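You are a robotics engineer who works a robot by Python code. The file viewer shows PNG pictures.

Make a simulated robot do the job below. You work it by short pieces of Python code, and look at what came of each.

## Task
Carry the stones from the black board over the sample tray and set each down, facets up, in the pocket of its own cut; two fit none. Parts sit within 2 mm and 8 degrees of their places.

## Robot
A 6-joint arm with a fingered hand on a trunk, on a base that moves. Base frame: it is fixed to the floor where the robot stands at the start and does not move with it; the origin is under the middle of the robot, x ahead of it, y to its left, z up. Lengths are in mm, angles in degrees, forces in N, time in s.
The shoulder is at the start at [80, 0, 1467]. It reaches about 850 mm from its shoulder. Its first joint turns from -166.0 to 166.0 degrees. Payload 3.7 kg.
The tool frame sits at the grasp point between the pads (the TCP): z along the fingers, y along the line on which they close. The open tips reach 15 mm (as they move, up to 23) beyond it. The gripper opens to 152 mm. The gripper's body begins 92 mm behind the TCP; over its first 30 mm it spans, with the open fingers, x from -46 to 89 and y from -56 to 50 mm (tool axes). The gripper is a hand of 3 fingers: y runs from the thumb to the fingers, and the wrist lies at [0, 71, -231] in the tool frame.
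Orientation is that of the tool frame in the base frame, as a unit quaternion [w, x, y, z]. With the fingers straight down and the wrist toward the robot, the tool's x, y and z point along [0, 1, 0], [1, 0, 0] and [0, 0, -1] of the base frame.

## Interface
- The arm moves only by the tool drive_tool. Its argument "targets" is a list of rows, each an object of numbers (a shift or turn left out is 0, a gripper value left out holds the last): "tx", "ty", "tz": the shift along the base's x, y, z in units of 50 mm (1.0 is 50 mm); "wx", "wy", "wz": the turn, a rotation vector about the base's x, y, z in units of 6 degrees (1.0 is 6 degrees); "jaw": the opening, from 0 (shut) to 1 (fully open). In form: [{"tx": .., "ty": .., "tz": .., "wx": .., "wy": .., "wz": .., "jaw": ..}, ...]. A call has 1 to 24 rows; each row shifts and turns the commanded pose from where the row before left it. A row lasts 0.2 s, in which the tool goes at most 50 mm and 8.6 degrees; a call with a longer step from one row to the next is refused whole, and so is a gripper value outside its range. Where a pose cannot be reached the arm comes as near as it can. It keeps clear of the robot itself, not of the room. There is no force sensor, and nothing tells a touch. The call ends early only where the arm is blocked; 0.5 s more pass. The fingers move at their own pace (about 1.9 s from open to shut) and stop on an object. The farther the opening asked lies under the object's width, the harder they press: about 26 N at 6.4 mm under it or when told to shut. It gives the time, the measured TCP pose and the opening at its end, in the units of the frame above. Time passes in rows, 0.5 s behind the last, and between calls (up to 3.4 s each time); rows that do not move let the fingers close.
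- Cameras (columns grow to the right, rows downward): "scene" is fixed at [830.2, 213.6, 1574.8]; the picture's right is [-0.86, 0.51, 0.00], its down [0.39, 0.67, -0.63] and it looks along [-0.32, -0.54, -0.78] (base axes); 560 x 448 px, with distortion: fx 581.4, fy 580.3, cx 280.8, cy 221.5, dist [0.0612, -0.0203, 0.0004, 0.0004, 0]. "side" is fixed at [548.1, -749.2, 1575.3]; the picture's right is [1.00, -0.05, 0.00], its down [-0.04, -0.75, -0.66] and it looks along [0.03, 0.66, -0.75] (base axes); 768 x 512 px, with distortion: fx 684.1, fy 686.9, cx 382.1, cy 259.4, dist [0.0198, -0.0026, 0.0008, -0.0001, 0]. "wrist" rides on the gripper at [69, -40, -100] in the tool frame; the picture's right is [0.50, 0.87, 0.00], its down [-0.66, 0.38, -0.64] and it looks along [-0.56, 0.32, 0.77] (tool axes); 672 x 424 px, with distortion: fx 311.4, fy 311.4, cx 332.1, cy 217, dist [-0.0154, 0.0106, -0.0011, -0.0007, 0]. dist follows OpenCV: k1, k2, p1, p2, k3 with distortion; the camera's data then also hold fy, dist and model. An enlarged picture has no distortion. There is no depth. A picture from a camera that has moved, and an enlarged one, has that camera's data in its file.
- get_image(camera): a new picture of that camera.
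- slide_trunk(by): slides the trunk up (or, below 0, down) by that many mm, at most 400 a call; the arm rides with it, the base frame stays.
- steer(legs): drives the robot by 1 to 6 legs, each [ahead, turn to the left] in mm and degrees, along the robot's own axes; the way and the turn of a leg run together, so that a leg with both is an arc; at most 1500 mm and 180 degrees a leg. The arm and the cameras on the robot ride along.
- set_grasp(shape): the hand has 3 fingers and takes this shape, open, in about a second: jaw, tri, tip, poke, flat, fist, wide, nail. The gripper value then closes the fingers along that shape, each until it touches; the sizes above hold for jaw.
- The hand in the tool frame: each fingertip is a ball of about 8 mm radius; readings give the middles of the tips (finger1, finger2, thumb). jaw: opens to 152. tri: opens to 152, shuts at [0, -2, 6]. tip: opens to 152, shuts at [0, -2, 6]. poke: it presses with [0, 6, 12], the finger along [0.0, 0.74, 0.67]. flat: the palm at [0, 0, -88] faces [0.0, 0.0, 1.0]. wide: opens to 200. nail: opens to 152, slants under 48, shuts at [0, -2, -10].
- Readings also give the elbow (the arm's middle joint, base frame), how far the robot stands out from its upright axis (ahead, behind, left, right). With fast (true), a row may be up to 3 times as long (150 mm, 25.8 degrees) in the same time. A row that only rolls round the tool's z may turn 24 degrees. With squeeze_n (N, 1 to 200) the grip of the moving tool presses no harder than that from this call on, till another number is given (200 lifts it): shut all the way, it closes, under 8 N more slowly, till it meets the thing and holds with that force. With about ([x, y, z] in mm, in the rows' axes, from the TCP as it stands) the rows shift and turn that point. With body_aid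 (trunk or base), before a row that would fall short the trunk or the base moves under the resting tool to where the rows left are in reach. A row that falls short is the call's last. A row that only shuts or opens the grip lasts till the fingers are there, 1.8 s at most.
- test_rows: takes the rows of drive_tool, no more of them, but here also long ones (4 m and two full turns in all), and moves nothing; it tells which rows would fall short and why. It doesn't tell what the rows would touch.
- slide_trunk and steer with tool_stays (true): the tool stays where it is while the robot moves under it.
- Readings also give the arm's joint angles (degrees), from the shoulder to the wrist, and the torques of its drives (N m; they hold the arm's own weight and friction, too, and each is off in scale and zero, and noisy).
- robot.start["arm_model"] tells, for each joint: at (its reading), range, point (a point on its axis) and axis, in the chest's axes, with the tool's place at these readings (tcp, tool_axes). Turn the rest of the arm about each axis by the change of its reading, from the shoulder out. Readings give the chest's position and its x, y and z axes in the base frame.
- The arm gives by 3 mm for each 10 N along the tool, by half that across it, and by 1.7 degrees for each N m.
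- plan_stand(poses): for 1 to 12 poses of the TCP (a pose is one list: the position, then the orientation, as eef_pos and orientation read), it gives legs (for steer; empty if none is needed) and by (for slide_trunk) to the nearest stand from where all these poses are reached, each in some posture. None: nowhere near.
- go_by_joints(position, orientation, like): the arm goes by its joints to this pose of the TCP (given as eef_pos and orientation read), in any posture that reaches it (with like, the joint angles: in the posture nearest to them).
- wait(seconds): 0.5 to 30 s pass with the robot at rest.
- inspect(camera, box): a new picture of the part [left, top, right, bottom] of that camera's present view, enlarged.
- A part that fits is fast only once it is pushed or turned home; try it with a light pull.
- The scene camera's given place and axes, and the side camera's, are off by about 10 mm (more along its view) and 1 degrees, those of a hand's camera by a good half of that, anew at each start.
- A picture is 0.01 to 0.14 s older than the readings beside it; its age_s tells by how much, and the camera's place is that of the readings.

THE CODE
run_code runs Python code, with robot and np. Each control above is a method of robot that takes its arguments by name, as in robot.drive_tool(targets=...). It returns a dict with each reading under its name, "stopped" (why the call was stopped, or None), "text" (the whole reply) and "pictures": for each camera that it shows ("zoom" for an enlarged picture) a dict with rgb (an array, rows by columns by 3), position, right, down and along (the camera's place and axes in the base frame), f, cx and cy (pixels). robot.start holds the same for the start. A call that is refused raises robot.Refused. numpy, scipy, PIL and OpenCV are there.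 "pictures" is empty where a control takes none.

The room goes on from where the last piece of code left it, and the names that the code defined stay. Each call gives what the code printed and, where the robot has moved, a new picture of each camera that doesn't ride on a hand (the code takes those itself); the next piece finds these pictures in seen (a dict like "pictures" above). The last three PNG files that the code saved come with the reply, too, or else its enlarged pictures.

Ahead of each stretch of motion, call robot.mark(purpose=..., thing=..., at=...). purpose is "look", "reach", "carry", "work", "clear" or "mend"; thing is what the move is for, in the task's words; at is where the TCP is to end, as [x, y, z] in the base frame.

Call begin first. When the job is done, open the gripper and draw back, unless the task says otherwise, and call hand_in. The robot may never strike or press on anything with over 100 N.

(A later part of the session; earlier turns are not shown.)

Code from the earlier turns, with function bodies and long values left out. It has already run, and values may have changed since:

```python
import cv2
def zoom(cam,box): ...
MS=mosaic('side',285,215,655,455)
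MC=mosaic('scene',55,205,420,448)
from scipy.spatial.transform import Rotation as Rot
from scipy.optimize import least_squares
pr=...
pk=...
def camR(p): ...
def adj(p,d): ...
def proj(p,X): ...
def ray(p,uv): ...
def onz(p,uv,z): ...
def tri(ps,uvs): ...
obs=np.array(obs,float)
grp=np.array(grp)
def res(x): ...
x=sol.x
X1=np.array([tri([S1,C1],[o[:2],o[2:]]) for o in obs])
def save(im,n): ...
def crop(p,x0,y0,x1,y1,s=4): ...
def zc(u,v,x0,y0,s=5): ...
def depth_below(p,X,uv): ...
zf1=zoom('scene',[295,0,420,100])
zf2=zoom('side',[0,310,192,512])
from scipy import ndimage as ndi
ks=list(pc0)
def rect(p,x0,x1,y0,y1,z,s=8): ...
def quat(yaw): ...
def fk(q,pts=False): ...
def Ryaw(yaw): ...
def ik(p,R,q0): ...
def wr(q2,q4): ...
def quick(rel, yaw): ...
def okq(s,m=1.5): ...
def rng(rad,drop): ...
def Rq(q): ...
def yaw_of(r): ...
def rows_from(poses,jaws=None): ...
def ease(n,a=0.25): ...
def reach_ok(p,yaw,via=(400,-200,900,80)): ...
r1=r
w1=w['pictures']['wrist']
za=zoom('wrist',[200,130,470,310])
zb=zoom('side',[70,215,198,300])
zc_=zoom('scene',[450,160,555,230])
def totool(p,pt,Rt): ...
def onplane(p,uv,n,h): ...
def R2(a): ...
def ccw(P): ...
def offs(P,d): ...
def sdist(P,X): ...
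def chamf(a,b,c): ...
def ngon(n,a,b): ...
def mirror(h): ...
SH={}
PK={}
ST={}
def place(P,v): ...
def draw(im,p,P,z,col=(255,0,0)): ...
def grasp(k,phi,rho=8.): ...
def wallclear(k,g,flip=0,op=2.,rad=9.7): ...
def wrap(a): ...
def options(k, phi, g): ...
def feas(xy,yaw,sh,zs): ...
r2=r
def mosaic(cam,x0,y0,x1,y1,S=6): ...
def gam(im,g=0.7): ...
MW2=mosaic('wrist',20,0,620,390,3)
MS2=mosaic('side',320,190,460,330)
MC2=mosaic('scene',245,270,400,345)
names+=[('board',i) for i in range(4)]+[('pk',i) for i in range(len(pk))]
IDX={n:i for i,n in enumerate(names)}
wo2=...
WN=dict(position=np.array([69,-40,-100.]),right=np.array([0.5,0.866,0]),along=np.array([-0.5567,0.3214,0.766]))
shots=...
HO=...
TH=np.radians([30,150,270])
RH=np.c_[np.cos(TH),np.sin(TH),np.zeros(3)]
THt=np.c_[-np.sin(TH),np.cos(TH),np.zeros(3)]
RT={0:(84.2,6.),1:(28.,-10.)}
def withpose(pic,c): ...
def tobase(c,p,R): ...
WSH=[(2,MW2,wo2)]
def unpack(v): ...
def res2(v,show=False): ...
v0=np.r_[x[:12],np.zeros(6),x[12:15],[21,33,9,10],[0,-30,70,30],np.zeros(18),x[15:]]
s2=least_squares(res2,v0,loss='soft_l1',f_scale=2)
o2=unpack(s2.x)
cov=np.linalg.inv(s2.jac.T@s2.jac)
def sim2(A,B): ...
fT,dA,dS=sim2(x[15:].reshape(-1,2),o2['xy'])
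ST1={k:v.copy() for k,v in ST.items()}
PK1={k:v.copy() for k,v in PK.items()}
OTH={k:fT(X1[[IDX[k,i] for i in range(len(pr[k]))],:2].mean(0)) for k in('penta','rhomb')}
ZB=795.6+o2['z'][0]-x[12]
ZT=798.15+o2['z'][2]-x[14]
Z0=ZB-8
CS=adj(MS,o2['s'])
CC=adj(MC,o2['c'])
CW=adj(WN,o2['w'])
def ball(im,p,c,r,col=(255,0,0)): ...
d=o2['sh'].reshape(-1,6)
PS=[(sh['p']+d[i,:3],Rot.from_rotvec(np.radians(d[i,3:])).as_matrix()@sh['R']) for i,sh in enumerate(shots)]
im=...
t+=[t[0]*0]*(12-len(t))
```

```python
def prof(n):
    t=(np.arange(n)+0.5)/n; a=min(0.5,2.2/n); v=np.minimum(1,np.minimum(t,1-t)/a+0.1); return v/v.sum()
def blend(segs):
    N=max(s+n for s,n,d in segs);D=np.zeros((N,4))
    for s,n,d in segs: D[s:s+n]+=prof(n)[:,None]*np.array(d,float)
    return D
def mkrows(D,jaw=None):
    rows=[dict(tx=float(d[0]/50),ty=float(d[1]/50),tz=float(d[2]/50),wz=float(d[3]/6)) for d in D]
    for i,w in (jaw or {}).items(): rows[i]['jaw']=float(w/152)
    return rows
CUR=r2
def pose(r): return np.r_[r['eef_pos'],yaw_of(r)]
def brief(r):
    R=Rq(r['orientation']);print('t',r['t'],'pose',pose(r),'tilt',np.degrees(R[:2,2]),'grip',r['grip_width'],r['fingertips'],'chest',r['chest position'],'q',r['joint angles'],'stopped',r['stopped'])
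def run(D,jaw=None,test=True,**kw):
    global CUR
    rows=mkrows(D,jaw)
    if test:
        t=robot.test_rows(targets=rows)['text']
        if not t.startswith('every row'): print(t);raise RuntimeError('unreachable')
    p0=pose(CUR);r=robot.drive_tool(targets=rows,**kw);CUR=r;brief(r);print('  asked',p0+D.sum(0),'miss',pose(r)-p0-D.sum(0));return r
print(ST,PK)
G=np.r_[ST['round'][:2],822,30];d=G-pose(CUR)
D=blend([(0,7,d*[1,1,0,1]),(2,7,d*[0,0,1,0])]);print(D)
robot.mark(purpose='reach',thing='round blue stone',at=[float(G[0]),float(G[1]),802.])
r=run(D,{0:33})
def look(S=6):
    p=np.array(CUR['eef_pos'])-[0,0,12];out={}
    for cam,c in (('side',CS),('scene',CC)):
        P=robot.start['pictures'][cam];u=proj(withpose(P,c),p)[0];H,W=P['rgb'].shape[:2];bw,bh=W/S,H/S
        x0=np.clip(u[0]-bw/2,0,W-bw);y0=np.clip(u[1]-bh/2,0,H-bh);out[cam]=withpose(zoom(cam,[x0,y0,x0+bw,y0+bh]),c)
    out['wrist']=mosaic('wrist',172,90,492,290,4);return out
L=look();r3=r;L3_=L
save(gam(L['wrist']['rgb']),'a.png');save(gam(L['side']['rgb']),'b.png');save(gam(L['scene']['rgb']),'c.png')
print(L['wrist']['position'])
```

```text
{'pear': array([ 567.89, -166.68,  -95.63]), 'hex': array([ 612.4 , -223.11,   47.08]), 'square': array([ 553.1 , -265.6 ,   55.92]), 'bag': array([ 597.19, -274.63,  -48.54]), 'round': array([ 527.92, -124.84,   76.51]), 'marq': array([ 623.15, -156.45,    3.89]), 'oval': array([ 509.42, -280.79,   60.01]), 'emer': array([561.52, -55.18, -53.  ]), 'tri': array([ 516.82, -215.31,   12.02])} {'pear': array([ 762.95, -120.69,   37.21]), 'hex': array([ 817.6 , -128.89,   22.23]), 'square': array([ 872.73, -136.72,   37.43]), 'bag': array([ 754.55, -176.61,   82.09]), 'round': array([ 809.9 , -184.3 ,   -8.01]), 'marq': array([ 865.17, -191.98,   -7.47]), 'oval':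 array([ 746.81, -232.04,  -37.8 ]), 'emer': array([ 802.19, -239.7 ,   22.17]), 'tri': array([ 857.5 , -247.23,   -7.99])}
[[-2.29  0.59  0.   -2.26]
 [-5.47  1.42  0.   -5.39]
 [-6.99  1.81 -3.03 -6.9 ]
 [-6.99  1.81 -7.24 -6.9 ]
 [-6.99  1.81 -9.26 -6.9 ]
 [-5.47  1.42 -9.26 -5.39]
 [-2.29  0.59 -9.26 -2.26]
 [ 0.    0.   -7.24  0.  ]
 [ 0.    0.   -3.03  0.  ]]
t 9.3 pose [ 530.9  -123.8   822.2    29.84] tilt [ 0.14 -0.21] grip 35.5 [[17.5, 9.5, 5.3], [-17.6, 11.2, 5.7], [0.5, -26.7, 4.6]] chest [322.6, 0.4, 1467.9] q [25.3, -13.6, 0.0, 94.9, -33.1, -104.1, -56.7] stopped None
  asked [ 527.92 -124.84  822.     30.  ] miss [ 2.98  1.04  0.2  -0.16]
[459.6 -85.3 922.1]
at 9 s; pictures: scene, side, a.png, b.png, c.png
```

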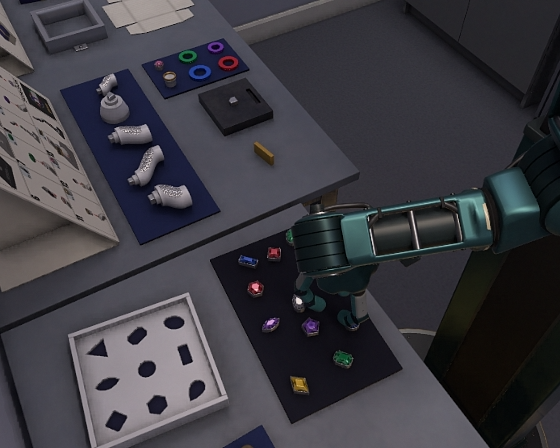

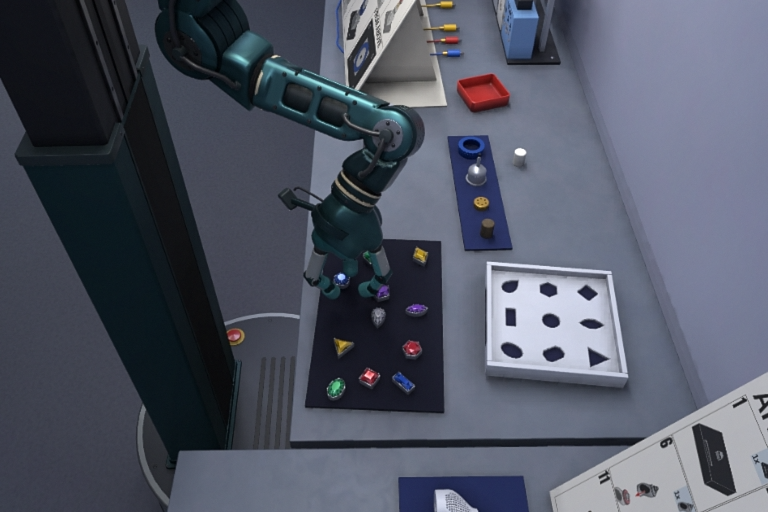

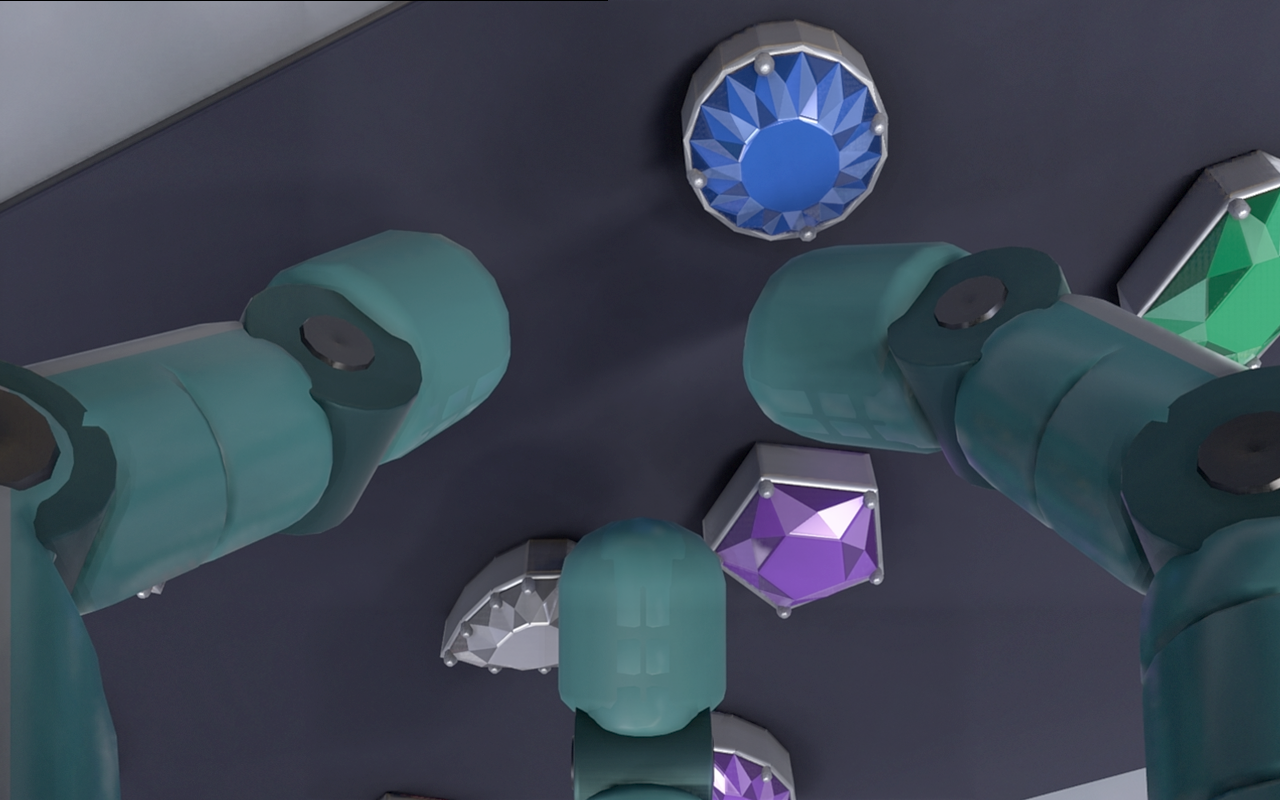

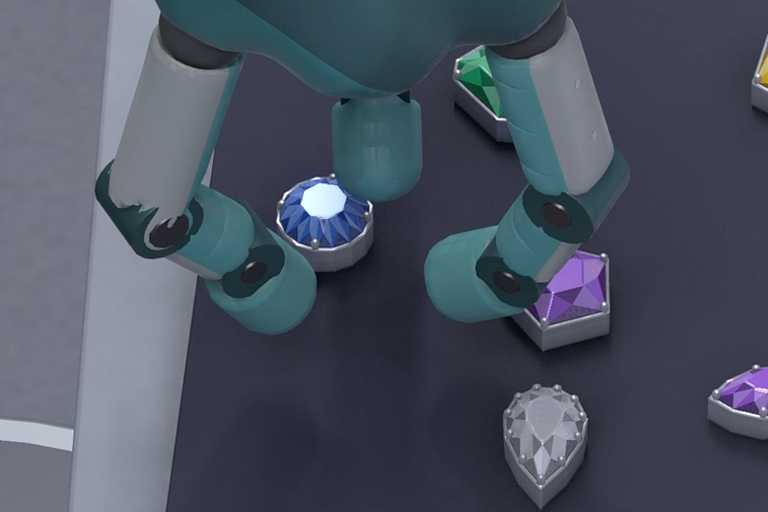

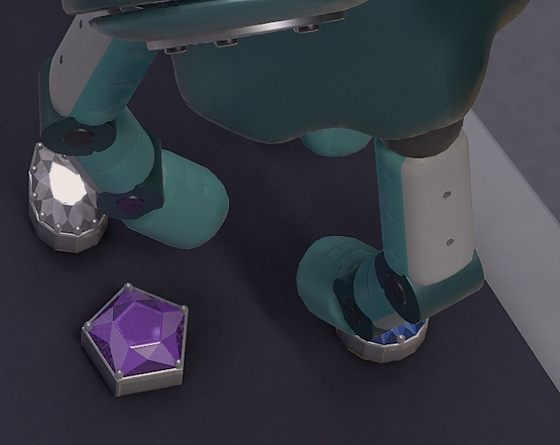

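```python
def wcam(pic,r=None):
    # true wrist camera from the picture's nominal pose
    Rn=np.array([pic['right'],pic['down'],pic['along']],float);u,s,v=np.linalg.svd(Rn);Rn=u@v
    Rw=np.array([WN['right'],WN['down'],WN['along']]);u,s,v=np.linalg.svd(Rw);Rw=u@v
    R=Rn.T@Rw;p=np.array(pic['position'])-R@WN['position']
    return withpose(pic,tobase(CW,p,R)),p,R
Wc,p_,R_=wcam(L['wrist']);print('tcp from picture',p_,np.degrees(np.arctan2(R_[1,1],R_[0,1])))
print('round prongs',onz(Wc,[(765,64),(879,128),(807,235),(698,181)],796.4))
print('side',onz(L['side'],[(315,243),(332,177),(369,216),(283,207)],796.4))
print('penta prongs',onz(Wc,[(766,489),(869,500),(877,577),(783,611)],796.4),o2['xy'][4:9])
ims=[]
for p in (Wc,L['side'],L['scene']):
    im=gam(p['rgb'])
    for k in ks: draw(im,p,place(SH[k],ST[k]),ZB)
    for t in CUR['fingertips']: ball(im,p,np.array(CUR['eef_pos'])+Rq(CUR['orientation'])@t,8,(255,255,0))
    ims.append(im)
save(ims[0],'a.png');save(ims[1],'b.png')
M=mosaic('side',295,225,455,425,6);p=withpose(M,CS);im=gam(M['rgb'])
for k in ks: draw(im,p,place(SH[k],ST[k]),ZB)
save(im,'c.png');print(CUR['text'])
```

```text
tcp from picture [ 529.24 -125.69  822.7 ] 29.96075325699431
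round prongs [[ 505.08  -96.07  796.4 ]
 [ 518.23  -88.    796.4 ]
 [ 526.47 -100.86  796.4 ]
 [ 513.65 -109.03  796.4 ]]
side [[ 513.85 -107.71  796.4 ]
 [ 517.98  -86.62  796.4 ]
 [ 527.08  -99.56  796.4 ]
 [ 505.93  -95.93  796.4 ]]
penta prongs [[ 560.02 -122.78  796.4 ]
 [ 569.26 -110.88  796.4 ]
 [ 583.99 -115.82  796.4 ]
 [ 583.43 -131.29  796.4 ]] [[ 569.07 -134.37]
 [ 560.06 -121.94]
 [ 569.65 -109.56]
 [ 584.2  -114.59]
 [ 583.95 -129.75]]
t: 9.3
eef_pos: [530.9, -123.8, 822.2]
orientation: [0.002, 0.501, 0.865, -0.001]
grip_width: 35.5
shape: jaw
fingertips: [[17.5, 9.5, 5.3], [-17.6, 11.2, 5.7], [0.5, -26.7, 4.6]]
joint angles: [25.3, -13.6, 0.0, 94.9, -33.1, -104.1, -56.7]
joint torques: [-1.38, 4.41, 0.13, 4.27, -0.35, -0.16, -0.14]
elbow: [360.1, 20.5, 1127.8]
joints allow a turn about the tool's z of: [30.0, -40.0]
trunk travel left (down, up): [-828.0, 12.0]
robot x, y, heading: [326.3, 0.5, 0.2]
stands out: [326.0, 268.0, 304.0, 304.0]
chest position: [322.6, 0.4, 1467.9]
chest axes: [[1.0, 0.0013, 0.0001], [-0.0013, 1.0, 0.0], [-0.0001, 0.0, 1.0]]
at 9 s; pictures: a.png, b.png, c.png
```

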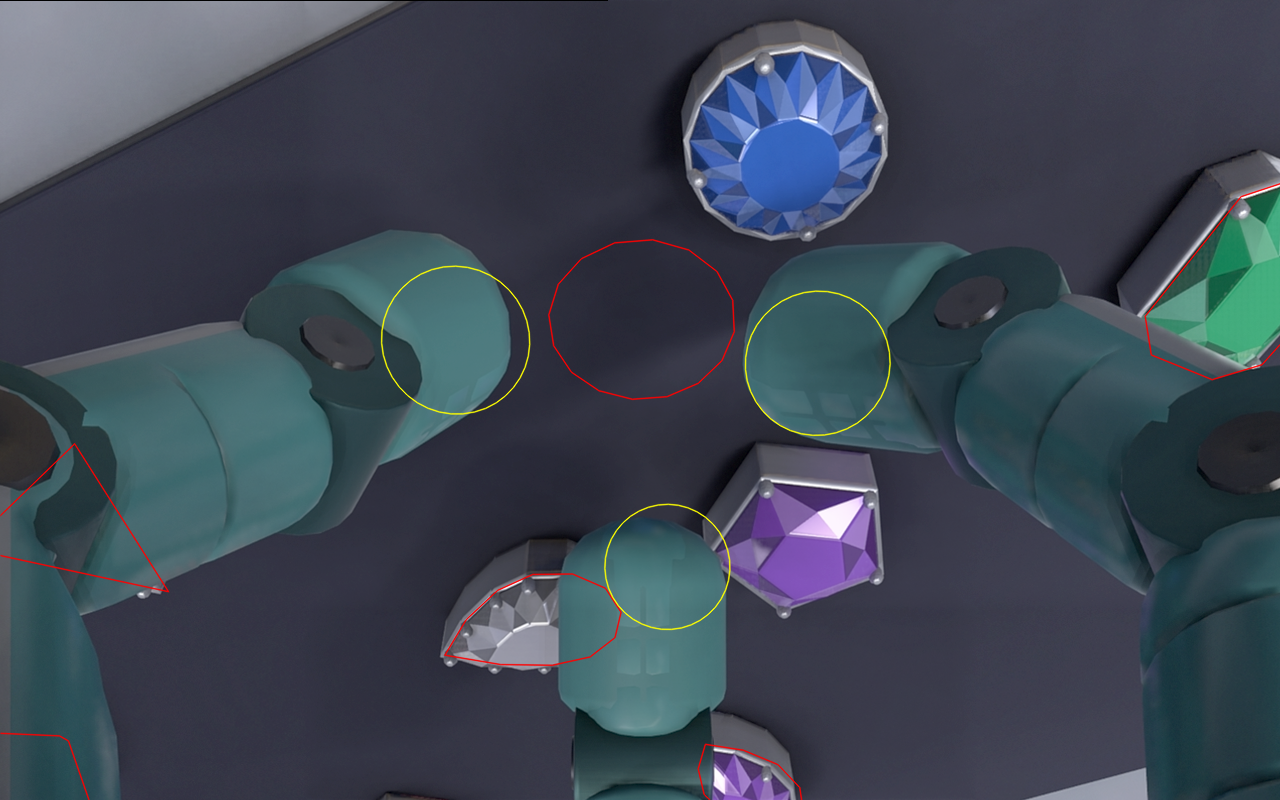

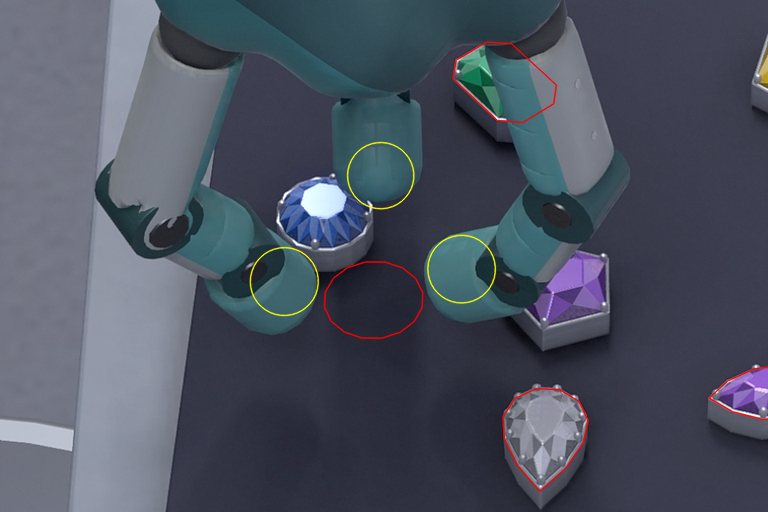

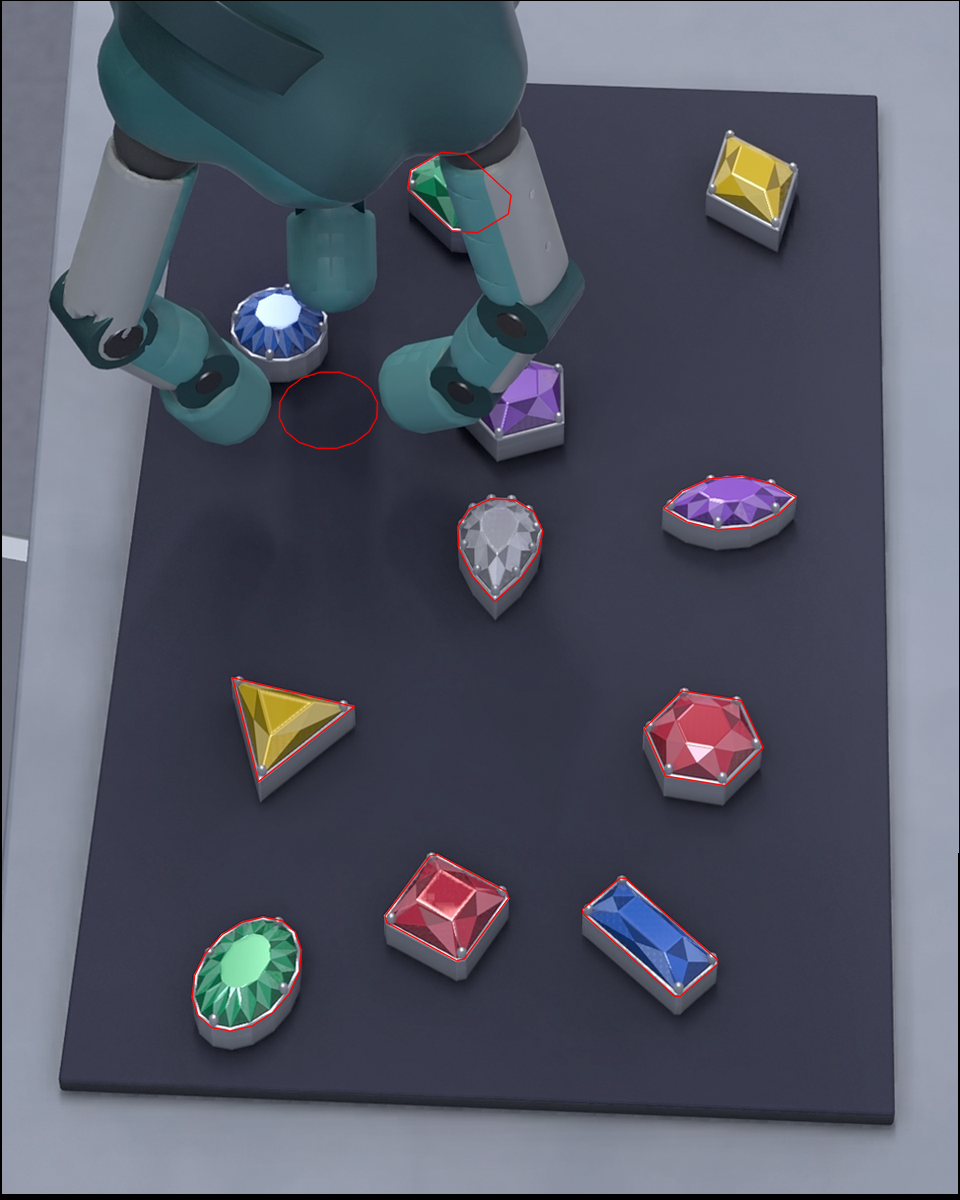

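```python
from scipy.optimize import minimize
def tealmask(im):
    h=cv2.cvtColor(cv2.GaussianBlur(im,(0,0),1.5),cv2.COLOR_RGB2HSV_FULL).astype(float);hu=h[...,0]*360/255
    m=((hu>166)&(hu<208)&(h[...,1]>55)).astype(np.uint8);m=cv2.morphologyEx(m,cv2.MORPH_OPEN,np.ones((7,7),np.uint8));return m
class View:
    def __init__(s,p,at):
        s.p=p;s.ppm=p['f']/((np.array(at)-p['position'])@p['along']);s.im=(p['rgb']/255.).astype(np.float32)**0.6
        k=int(s.ppm*0.7)*2+1;s.mask=cv2.dilate(tealmask(p['rgb']),np.ones((k,k),np.uint8)).astype(np.float32);s.G={}
    def grad(s,sig):
        if sig not in s.G:
            sg=max(sig*s.ppm,0.8);b=cv2.GaussianBlur(s.im,(0,0),sg);s.G[sig]=(cv2.Sobel(b,cv2.CV_32F,1,0)*sg/8,cv2.Sobel(b,cv2.CV_32F,0,1)*sg/8)
        return s.G[sig]
    def score(s,X,T,sig,p=None):
        p=p or s.p;u=proj(p,X);t=proj(p,X+0.1*T)-u;t/=np.linalg.norm(t,axis=1)[:,None];gx,gy=s.grad(sig)
        a=u[:,0].astype(np.float32)[None];b=u[:,1].astype(np.float32)[None]
        def sm(I):
            if I.ndim==2: return ndi.map_coordinates(I,[u[:,1],u[:,0]],order=1,cval=1.)
            return np.stack([ndi.map_coordinates(I[...,c],[u[:,1],u[:,0]],order=1) for c in range(3)],1)
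        g=np.linalg.norm(sm(gx)*t[:,1:2]-sm(gy)*t[:,0:1],axis=1);return np.sum(np.tanh(g/0.12)*(1-sm(s.mask)))
def samp(P,z,sel=None,step=0.6):
    X=[];T=[]
    for i in range(len(P)):
        if sel is not None and not sel[i]:continue
        a,b=P[i],P[(i+1)%len(P)];l=np.linalg.norm(b-a);n=max(1,int(l/step));t=(np.arange(n)+.5)/n
        X.append(np.c_[a+t[:,None]*(b-a),np.full(n,z)]);T.append(np.tile(np.r_[(b-a)/l,0],(n,1)))
    return (np.vstack(X),np.vstack(T)) if X else (np.zeros((0,3)),np.zeros((0,3)))
def Rst(v): return Rot.from_rotvec(np.radians([v[4],v[5],0])).as_matrix()@Rot.from_rotvec([0,0,np.radians(v[3])]).as_matrix()
def stone_edges(k,v,cam,bottom=True):
    # v: x,y,z(bottom),theta,tiltx,tilty ; samples in the stone's frame
    P=SH[k];c=Rst(v).T@(cam['position']-v[:3]);E=np.roll(P,-1,0)-P;N=np.c_[E[:,1],-E[:,0]];N/=np.linalg.norm(N,axis=1)[:,None]
    d=c[:2]-P;d/=np.linalg.norm(d,axis=1)[:,None];fc=(N*d).sum(1)
    parts=[samp(P,7.9,fc<0.1),samp(offs(P,-0.85),8.05,fc>-0.5)]
    if bottom:parts.append(samp(P,0.1,fc>0.15))
    return np.vstack([p[0] for p in parts]),np.vstack([p[1] for p in parts])
def pocket_edges(k,cam):
    # dark opening: inner rim on the far side, whichever rim hides on the near side
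    P=place(SH[k],PK[k]);E=np.roll(P,-1,0)-P;N=np.c_[E[:,1],-E[:,0]];N/=np.linalg.norm(N,axis=1)[:,None]
    d=cam['position']-np.r_[PK[k][:2],ZT];sl=(N@d[:2])/d[2]
    parts=[samp(offs(P,0.5),ZT-1.0,sl<0.9),samp(offs(P,1.5),ZT)]
    return np.vstack([p[0] for p in parts]),np.vstack([p[1] for p in parts])
def opt(f,v0,steps,sigs=(0.8,0.4,0.2)):
    v=np.array(v0,float);steps=np.array(steps,float);fr=steps>0
    for sg in sigs:
        def g(d): w=v.copy();w[fr]+=d*steps[fr];return -f(w,sg)
        n=fr.sum();s=minimize(g,np.zeros(n),method='Nelder-Mead',options=dict(initial_simplex=np.r_[np.zeros((1,n)),np.eye(n)*sg*1.2],xatol=0.01,fatol=0.01,maxfev=500));v[fr]+=s.x*steps[fr]
    return v,-s.fun
def fit_stone(k,views,v0,steps=(1,1,0,4,0,0),bottom=True,sigs=(0.8,0.4,0.2)):
    v0=np.array(v0,float);ed=[stone_edges(k,v0,w.p,bottom) for w in views]
    def f(v,sg): R=Rst(v);return sum(w.score(X@R.T+v[:3],T@R.T,sg) for w,(X,T) in zip(views,ed))
    return opt(f,v0,steps,sigs)
def sv(k,z=None): return np.r_[ST[k][:2],Z0 if z is None else z,ST[k][2],0,0]
ST['round']=np.array([516.1,-97.9,77.5])
VS=View(withpose(MS,CS),[560,-160,795]);VC=View(withpose(MC,CC),[560,-160,795])
for k in ks:
    if k=='round':continue
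    print(k,fit_stone(k,[VS,VC],sv(k),(1,1,1,4,0,0))[0][:4]-sv(k)[:4],fit_stone(k,[VS],sv(k))[0][:4]-sv(k)[:4],fit_stone(k,[VC],sv(k))[0][:4]-sv(k)[:4])
print(fit_stone('round',[View(L['side'],sv('round')[:3])],sv('round')),fit_stone('round',[View(Wc,sv('round')[:3])],sv('round')))
```

```text
pear [-0.03  0.2   0.11  0.73] [-0.09  0.32  0.    0.64] [0.02 0.14 0.   0.4 ]
hex [-0.12 -0.07  0.07 -0.23] [-0.2   0.01  0.   -0.46] [-0.06 -0.17  0.   -0.67]
square [ 0.02 -0.29 -0.54  0.74] [ 0.04 -0.62  0.    0.7 ] [-0.19  0.24  0.    0.66]
bag [ 0.05 -0.02  0.11  0.66] [0.   0.11 0.   0.76] [ 0.05 -0.09  0.    0.63]
marq [-0.02 -0.03  0.16  0.27] [-0.17  0.07  0.   -0.09] [ 0.08 -0.08  0.   -0.02]
oval [-0.1  -0.03  0.15  0.04] [-0.11  0.06  0.    0.26] [-0.16 -0.12  0.   -0.07]
emer [-0.04 -0.1   0.18  0.21] [-0.14  0.11  0.    0.28] [-0.04 -0.21  0.    0.19]
tri [ 0.03 -0.12  0.11  0.38] [-0.02 -0.03  0.    0.48] [ 0.01 -0.18  0.    0.36]
(array([515.96, -97.24, 787.15,  76.91,   0.  ,   0.  ]), np.float64(110.15692628042078)) (array([515.57, -98.45, 787.15,  78.05,   0.  ,   0.  ]), np.float64(151.12060980003025))
at 9 s; pictures: none, as the robot has not moved
```

```python
SH['square']=ccw(chamf(10.5,10.5,1.35))
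for k,fn,p0,a0 in (('penta',lambda v:ngon(5,v[0],v[0]),[14.3],180.),('rhomb',lambda v:ngon(4,v[0],v[1]),[17.8,12.],107.)):
    best=None
    ST[k]=np.r_[OTH[k],a0]
    for sc in (0.96,0.98,1,1.02,1.04):
      for s2_ in ((1,) if k=='penta' else (0.96,1,1.04)):
        pp=np.array(p0)*sc*[1,s2_][:len(p0)];SH[k]=ccw(fn(pp));v,s=fit_stone(k,[VS,VC],sv(k));s/=len(stone_edges(k,v,VS.p)[0])+len(stone_edges(k,v,VC.p)[0])
        if best is None or s>best[0]:best=(s,pp,v)
    SH[k]=ccw(fn(best[1]));ST[k]=best[2][[0,1,3]];print(k,best)
for k in ks:
    if k!='round': ST[k]=fit_stone(k,[VS,VC],sv(k))[0][[0,1,3]]
ST['round']=np.array([515.9,-97.4,77.3])
ONB=set(ks)|{'penta','rhomb'};INP={}
def rot3(v): return Rot.from_rotvec(np.radians(v)).as_matrix()
def locate(pic,skip=(),pockets=False,steps=(1,1,1,.4,.4,.4),d0=None):
    c,p,R=wcam(pic);V=View(c,p-[0,0,15]);Xs=[];Ts=[]
    for k in ONB:
        if k in skip or pockets:continue
        v=sv(k);X,T=stone_edges(k,v,c);Rr=Rst(v);Xs.append(X@Rr.T+v[:3]);Ts.append(T@Rr.T)
    if pockets:
        for k in ks:
            if k in skip:continue
            if k in INP: v=INP[k];X,T=stone_edges(k,v,c,False);Rr=Rst(v);X=X@Rr.T+v[:3];T=T@Rr.T
            else: X,T=pocket_edges(k,c)
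            Xs.append(X);Ts.append(T)
    X=np.vstack(Xs);T=np.vstack(Ts);u=proj(c,X);h,w=pic['rgb'].shape[:2];ok=(u[:,0]>15)&(u[:,0]<w-15)&(u[:,1]>15)&(u[:,1]<h-15)&((X-c['position'])@c['along']>30)
    ok[ok]=V.mask[u[ok,1].astype(int),u[ok,0].astype(int)]<0.5;X=X[ok];T=T[ok]
    def cam(v): return withpose(pic,tobase(CW,p+v[:3],rot3(v[3:])@R))
    def f(v,sg): return V.score(X,T,sg,cam(v))-0.5*np.sum((v[3:]/0.2)**2)-0.1*np.sum(v[:3]**2)
    v,s=opt(f,np.zeros(6) if d0 is None else d0,steps,(1.0,0.5,0.25,0.25));P=p+v[:3];Rr=rot3(v[3:])@R
    print('locate: tcp',P,'yaw %.2f'%np.degrees(np.arctan2(Rr[1,1],Rr[0,1])),'tilt',np.degrees(Rr[:2,2]),'corr',v,'n',len(X),'q %.2f'%(s/len(X)))
    return dict(p=P,R=Rr,cam=cam(v),yaw=np.degrees(np.arctan2(Rr[1,1],Rr[0,1])),X=X)
def dots(im,p,X,col=(255,0,0)):
    for u in proj(p,X): cv2.circle(im,tuple(int(a) for a in np.round(u*16)),16,col,-1,cv2.LINE_AA,4)
l2=locate(MW2,skip=('round',));print(PS[2][0])
MW3=mosaic('wrist',0,0,672,424,3);l3=locate(MW3)
im=gam(MW3['rgb']);dots(im,l3['cam'],l3['X']);save(im,'a.png')
for f,j,sd,uv in ((2,0,1,(337,342)),(2,1,1,(0,430)),(0,0,-1,(970,302)),(0,1,-1,(1250,450))):
    P=onplane(withpose(L['wrist'],CW),uv,sd*THt[f],o2['f'][2+j]);print(f,j,P@RH[f],P[2])
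```

```text
penta (np.float64(0.7438595307171955), array([14.59]), array([ 573.38, -122.16,  787.15,  178.22,    0.  ,    0.  ]))
rhomb (np.float64(0.6633020800003028), array([18.16, 12.73]), array([636.2 , -54.1 , 787.15, 107.23,   0.  ,   0.  ]))
locate: tcp [ 564.88 -133.81  870.38] yaw 65.94 tilt [0.2  0.07] corr [-1.08  0.85  1.56  0.13  0.11  0.04] n 1609 q 0.78
[ 564.58 -133.96  870.01]
locate: tcp [ 529.76 -124.72  822.37] yaw 29.94 tilt [ 0.29 -0.21] corr [ 0.53  0.97 -0.33  0.13  0.01 -0.02] n 1593 q 0.56
2 0 37.054390350097236 -15.370873275781591
2 1 56.29377679923415 -43.01251090766347
0 0 39.78500622135087 -10.689294031708371
0 1 53.16644784320982 -43.306600145112
at 9 s; pictures: none, as the robot has not moved
```

```python
print(robot.test_rows(targets=[dict(tx=0.)])['text'])
TRUE=np.r_[l3['p'],l3['yaw']]
yaw=30.;off=Ryaw(yaw)@np.array([0,-3.,0])
G=np.r_[ST['round'][:2]-off[:2],820,yaw];d=G-TRUE;print(G,d)
robot.mark(purpose='mend',thing='round blue stone, which has shifted',at=[float(G[0]),float(G[1]),802.])
r=run(blend([(0,4,d)]),{0:40})
def survey(pockets=False,skip=(),S=3):
    M=mosaic('wrist',0,0,672,424,S);l=locate(M,skip=skip,pockets=pockets);l['M']=M;return l
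l4=survey(skip=('round',));L=look();r4=r
Wc=withpose(L['wrist'],l4['cam'])
print(fit_stone('round',[View(L['side'],sv('round')[:3])],sv('round')),fit_stone('round',[View(Wc,sv('round')[:3])],sv('round')))
def show(L,l,stones={},pockets=(),tips=True,names=('a.png','b.png','c.png')):
    for p,n in zip((withpose(L['wrist'],l['cam']),L['side'],L['scene']),names):
        im=gam(p['rgb'])
        if im.shape[1]<1000:
            im=cv2.resize(im,None,fx=2,fy=2,interpolation=cv2.INTER_CUBIC);p=dict(p);p['f']*=2;p['cx']=2*p['cx']+.5;p['cy']=2*p['cy']+.5
        for k,v in stones.items():
            for h,col in ((8,(255,0,0)),(0,(0,255,0))):
                X=np.c_[SH[k],np.full(len(SH[k]),h)]@Rst(v).T+v[:3];cv2.polylines(im,[np.round(proj(p,X)*16).astype(np.int32)],True,col,1,cv2.LINE_AA,4)
        for k in pockets: draw(im,p,place(offs(SH[k],1.5),PK[k]),ZT,(255,128,0))
        if tips:
            for t in CUR['fingertips']: ball(im,p,l['p']+l['R']@t,8,(255,255,0))
        save(im,n)
show(L,l4,{'round':sv('round')})
```

```text
every row is in reach
fingertips at the last pose, as now bent (base frame): [[530.0, -103.0, 816.0], [548.0, -135.0, 817.0], [507.0, -138.0, 816.0]]
[518.5 -95.9 820.   30. ] [-11.27  28.82  -2.37   0.06]
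t 10.5 pose [517.9 -95.3 819.5  30. ] tilt [ 0.28 -0.43] grip 38.6 [[24.7, 15.3, 5.3], [-25.7, 14.0, 7.1], [0.0, -28.3, 6.1]] chest [322.6, 0.3, 1467.9] q [18.7, -17.0, 0.0, 96.9, -30.3, -106.3, -50.1] stopped None
  asked [519.63 -94.98 819.83  29.9 ] miss [-1.73 -0.32 -0.33  0.1 ]
locate: tcp [517.52 -95.63 819.9 ] yaw 30.00 tilt [ 0.11 -0.24] corr [-0.43 -1.15  2.2   0.05  0.06  0.1 ] n 1147 q 0.42
(array([515.98, -97.37, 787.15,  76.81,   0.  ,   0.  ]), np.float64(141.20503612175673)) (array([515.82, -97.4 , 787.15,  78.04,   0.  ,   0.  ]), np.float64(141.69179267716194))
at 10 s; pictures: scene, side, a.png, b.png, c.png
```

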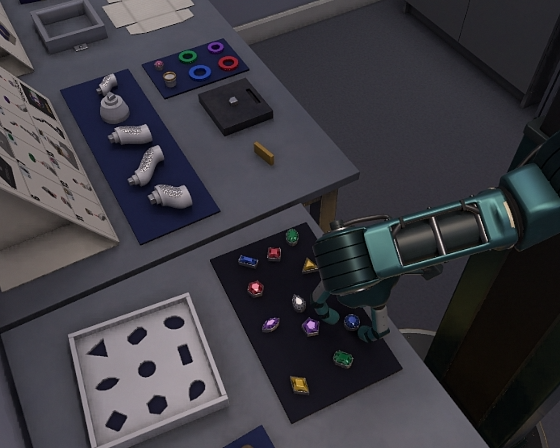

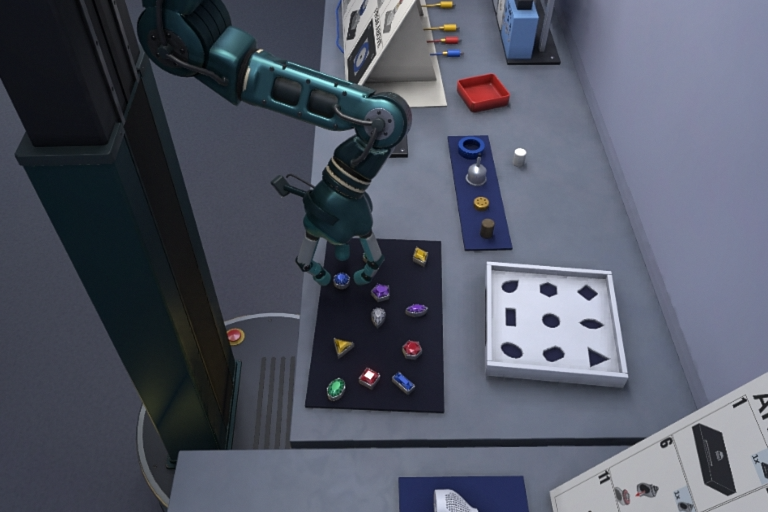

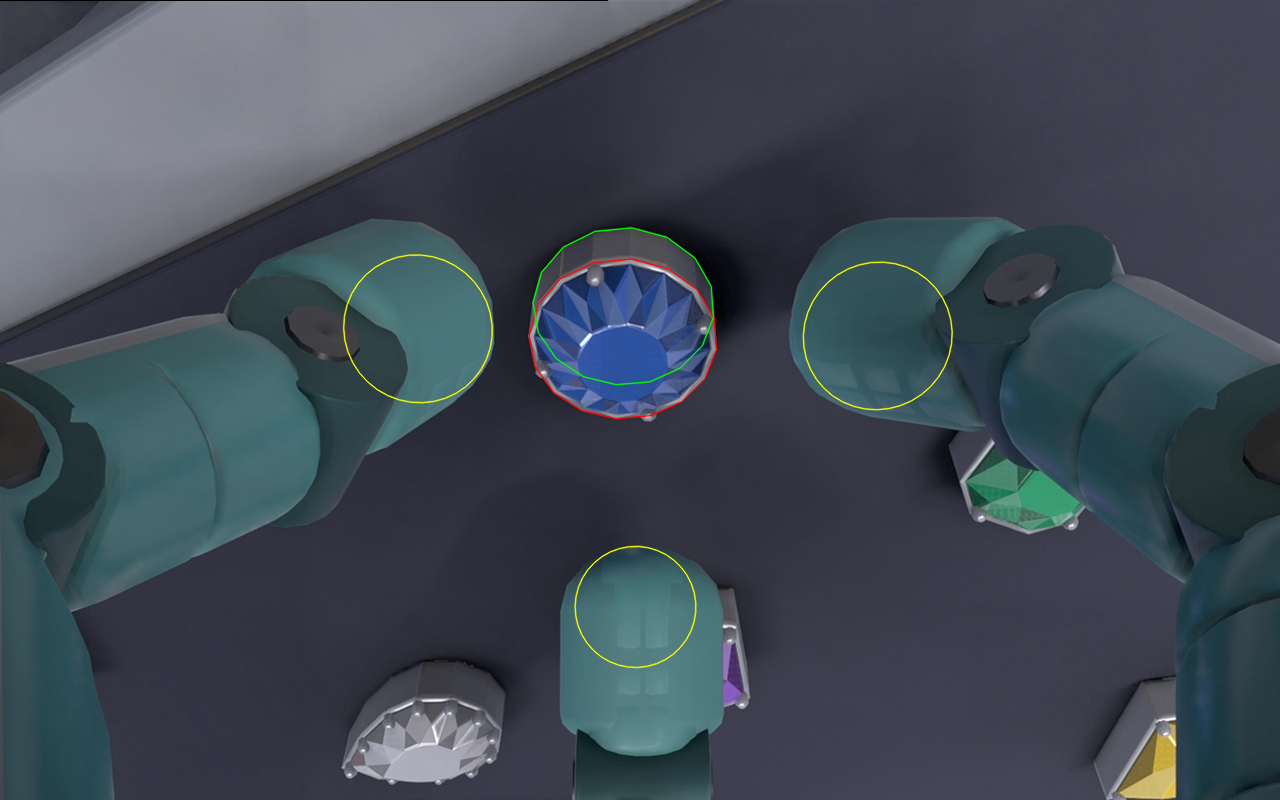

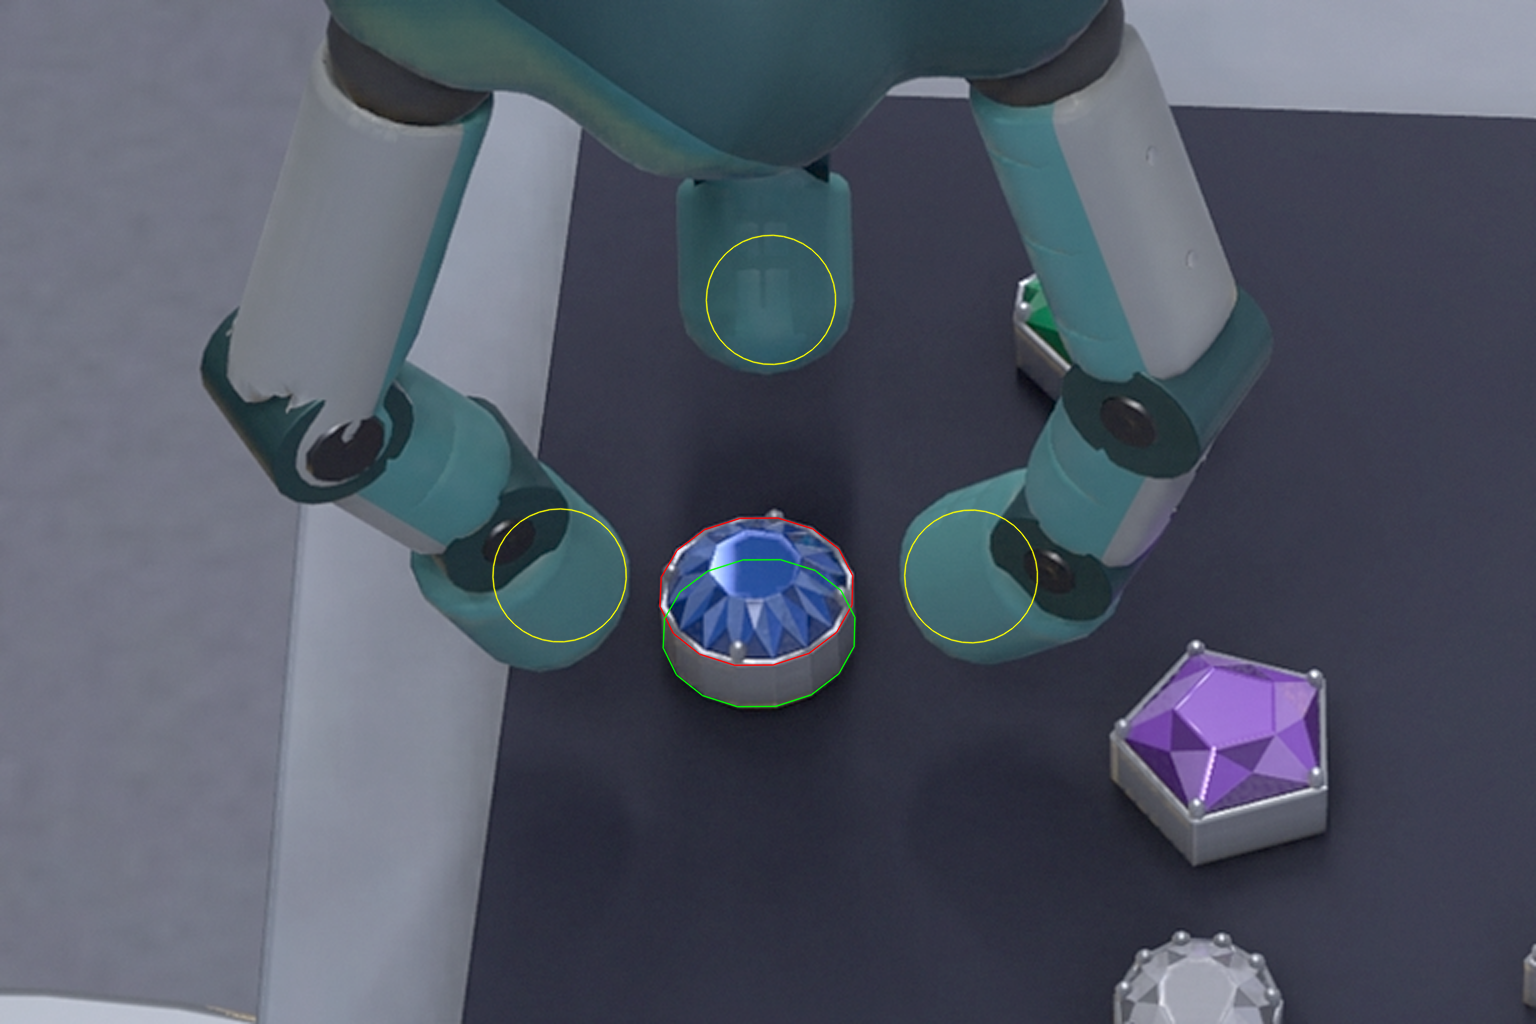

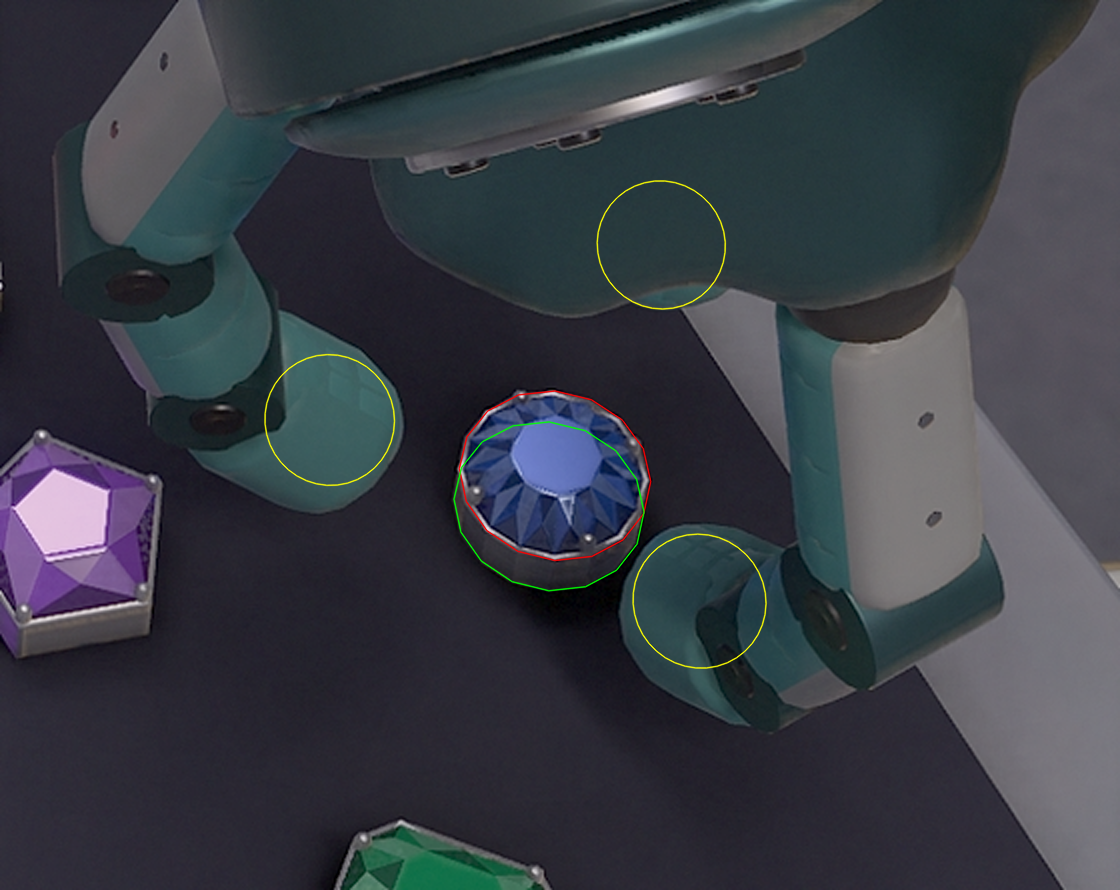

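```python
TRUE=np.r_[l4['p'],l4['yaw']]
G=np.r_[ST['round'][:2]+[0.5,0.3],Z0+14+1.8,30];d=G-TRUE;print(G,d)
robot.mark(purpose='reach',thing='round blue stone',at=[float(a) for a in G[:3]])
r=run(blend([(0,3,d*[1,1,0,1]),(0,4,d*[0,0,1,0])]));print(r['joint torques'])
l5=survey();L=look();r5=r
show(L,l5,{'round':sv('round')})
```

```text
[516.4  -97.1  802.95  30.  ] [ -1.12  -1.47 -16.95  -0.  ]
t 11.5 pose [517.9 -97.  802.9  29.9] tilt [ 0.14 -0.21] grip 38.6 [[24.7, 15.3, 5.3], [-25.7, 14.0, 7.1], [0.0, -28.3, 6.1]] chest [322.6, 0.3, 1467.9] q [19.3, -16.1, 0.0, 92.3, -30.1, -102.8, -48.8] stopped None
  asked [516.78 -96.77 802.55  30.  ] miss [ 1.12 -0.23  0.35 -0.1 ]
[-1.79, 3.1, 0.39, 4.27, -0.25, -0.25, -0.15]
locate: tcp [516.44 -97.03 802.81] yaw 30.01 tilt [ 0.13 -0.13] corr [-1.29  0.01  1.68  0.15  0.15  0.01] n 1385 q 0.46
at 12 s; pictures: scene, side, a.png, b.png, c.png
```

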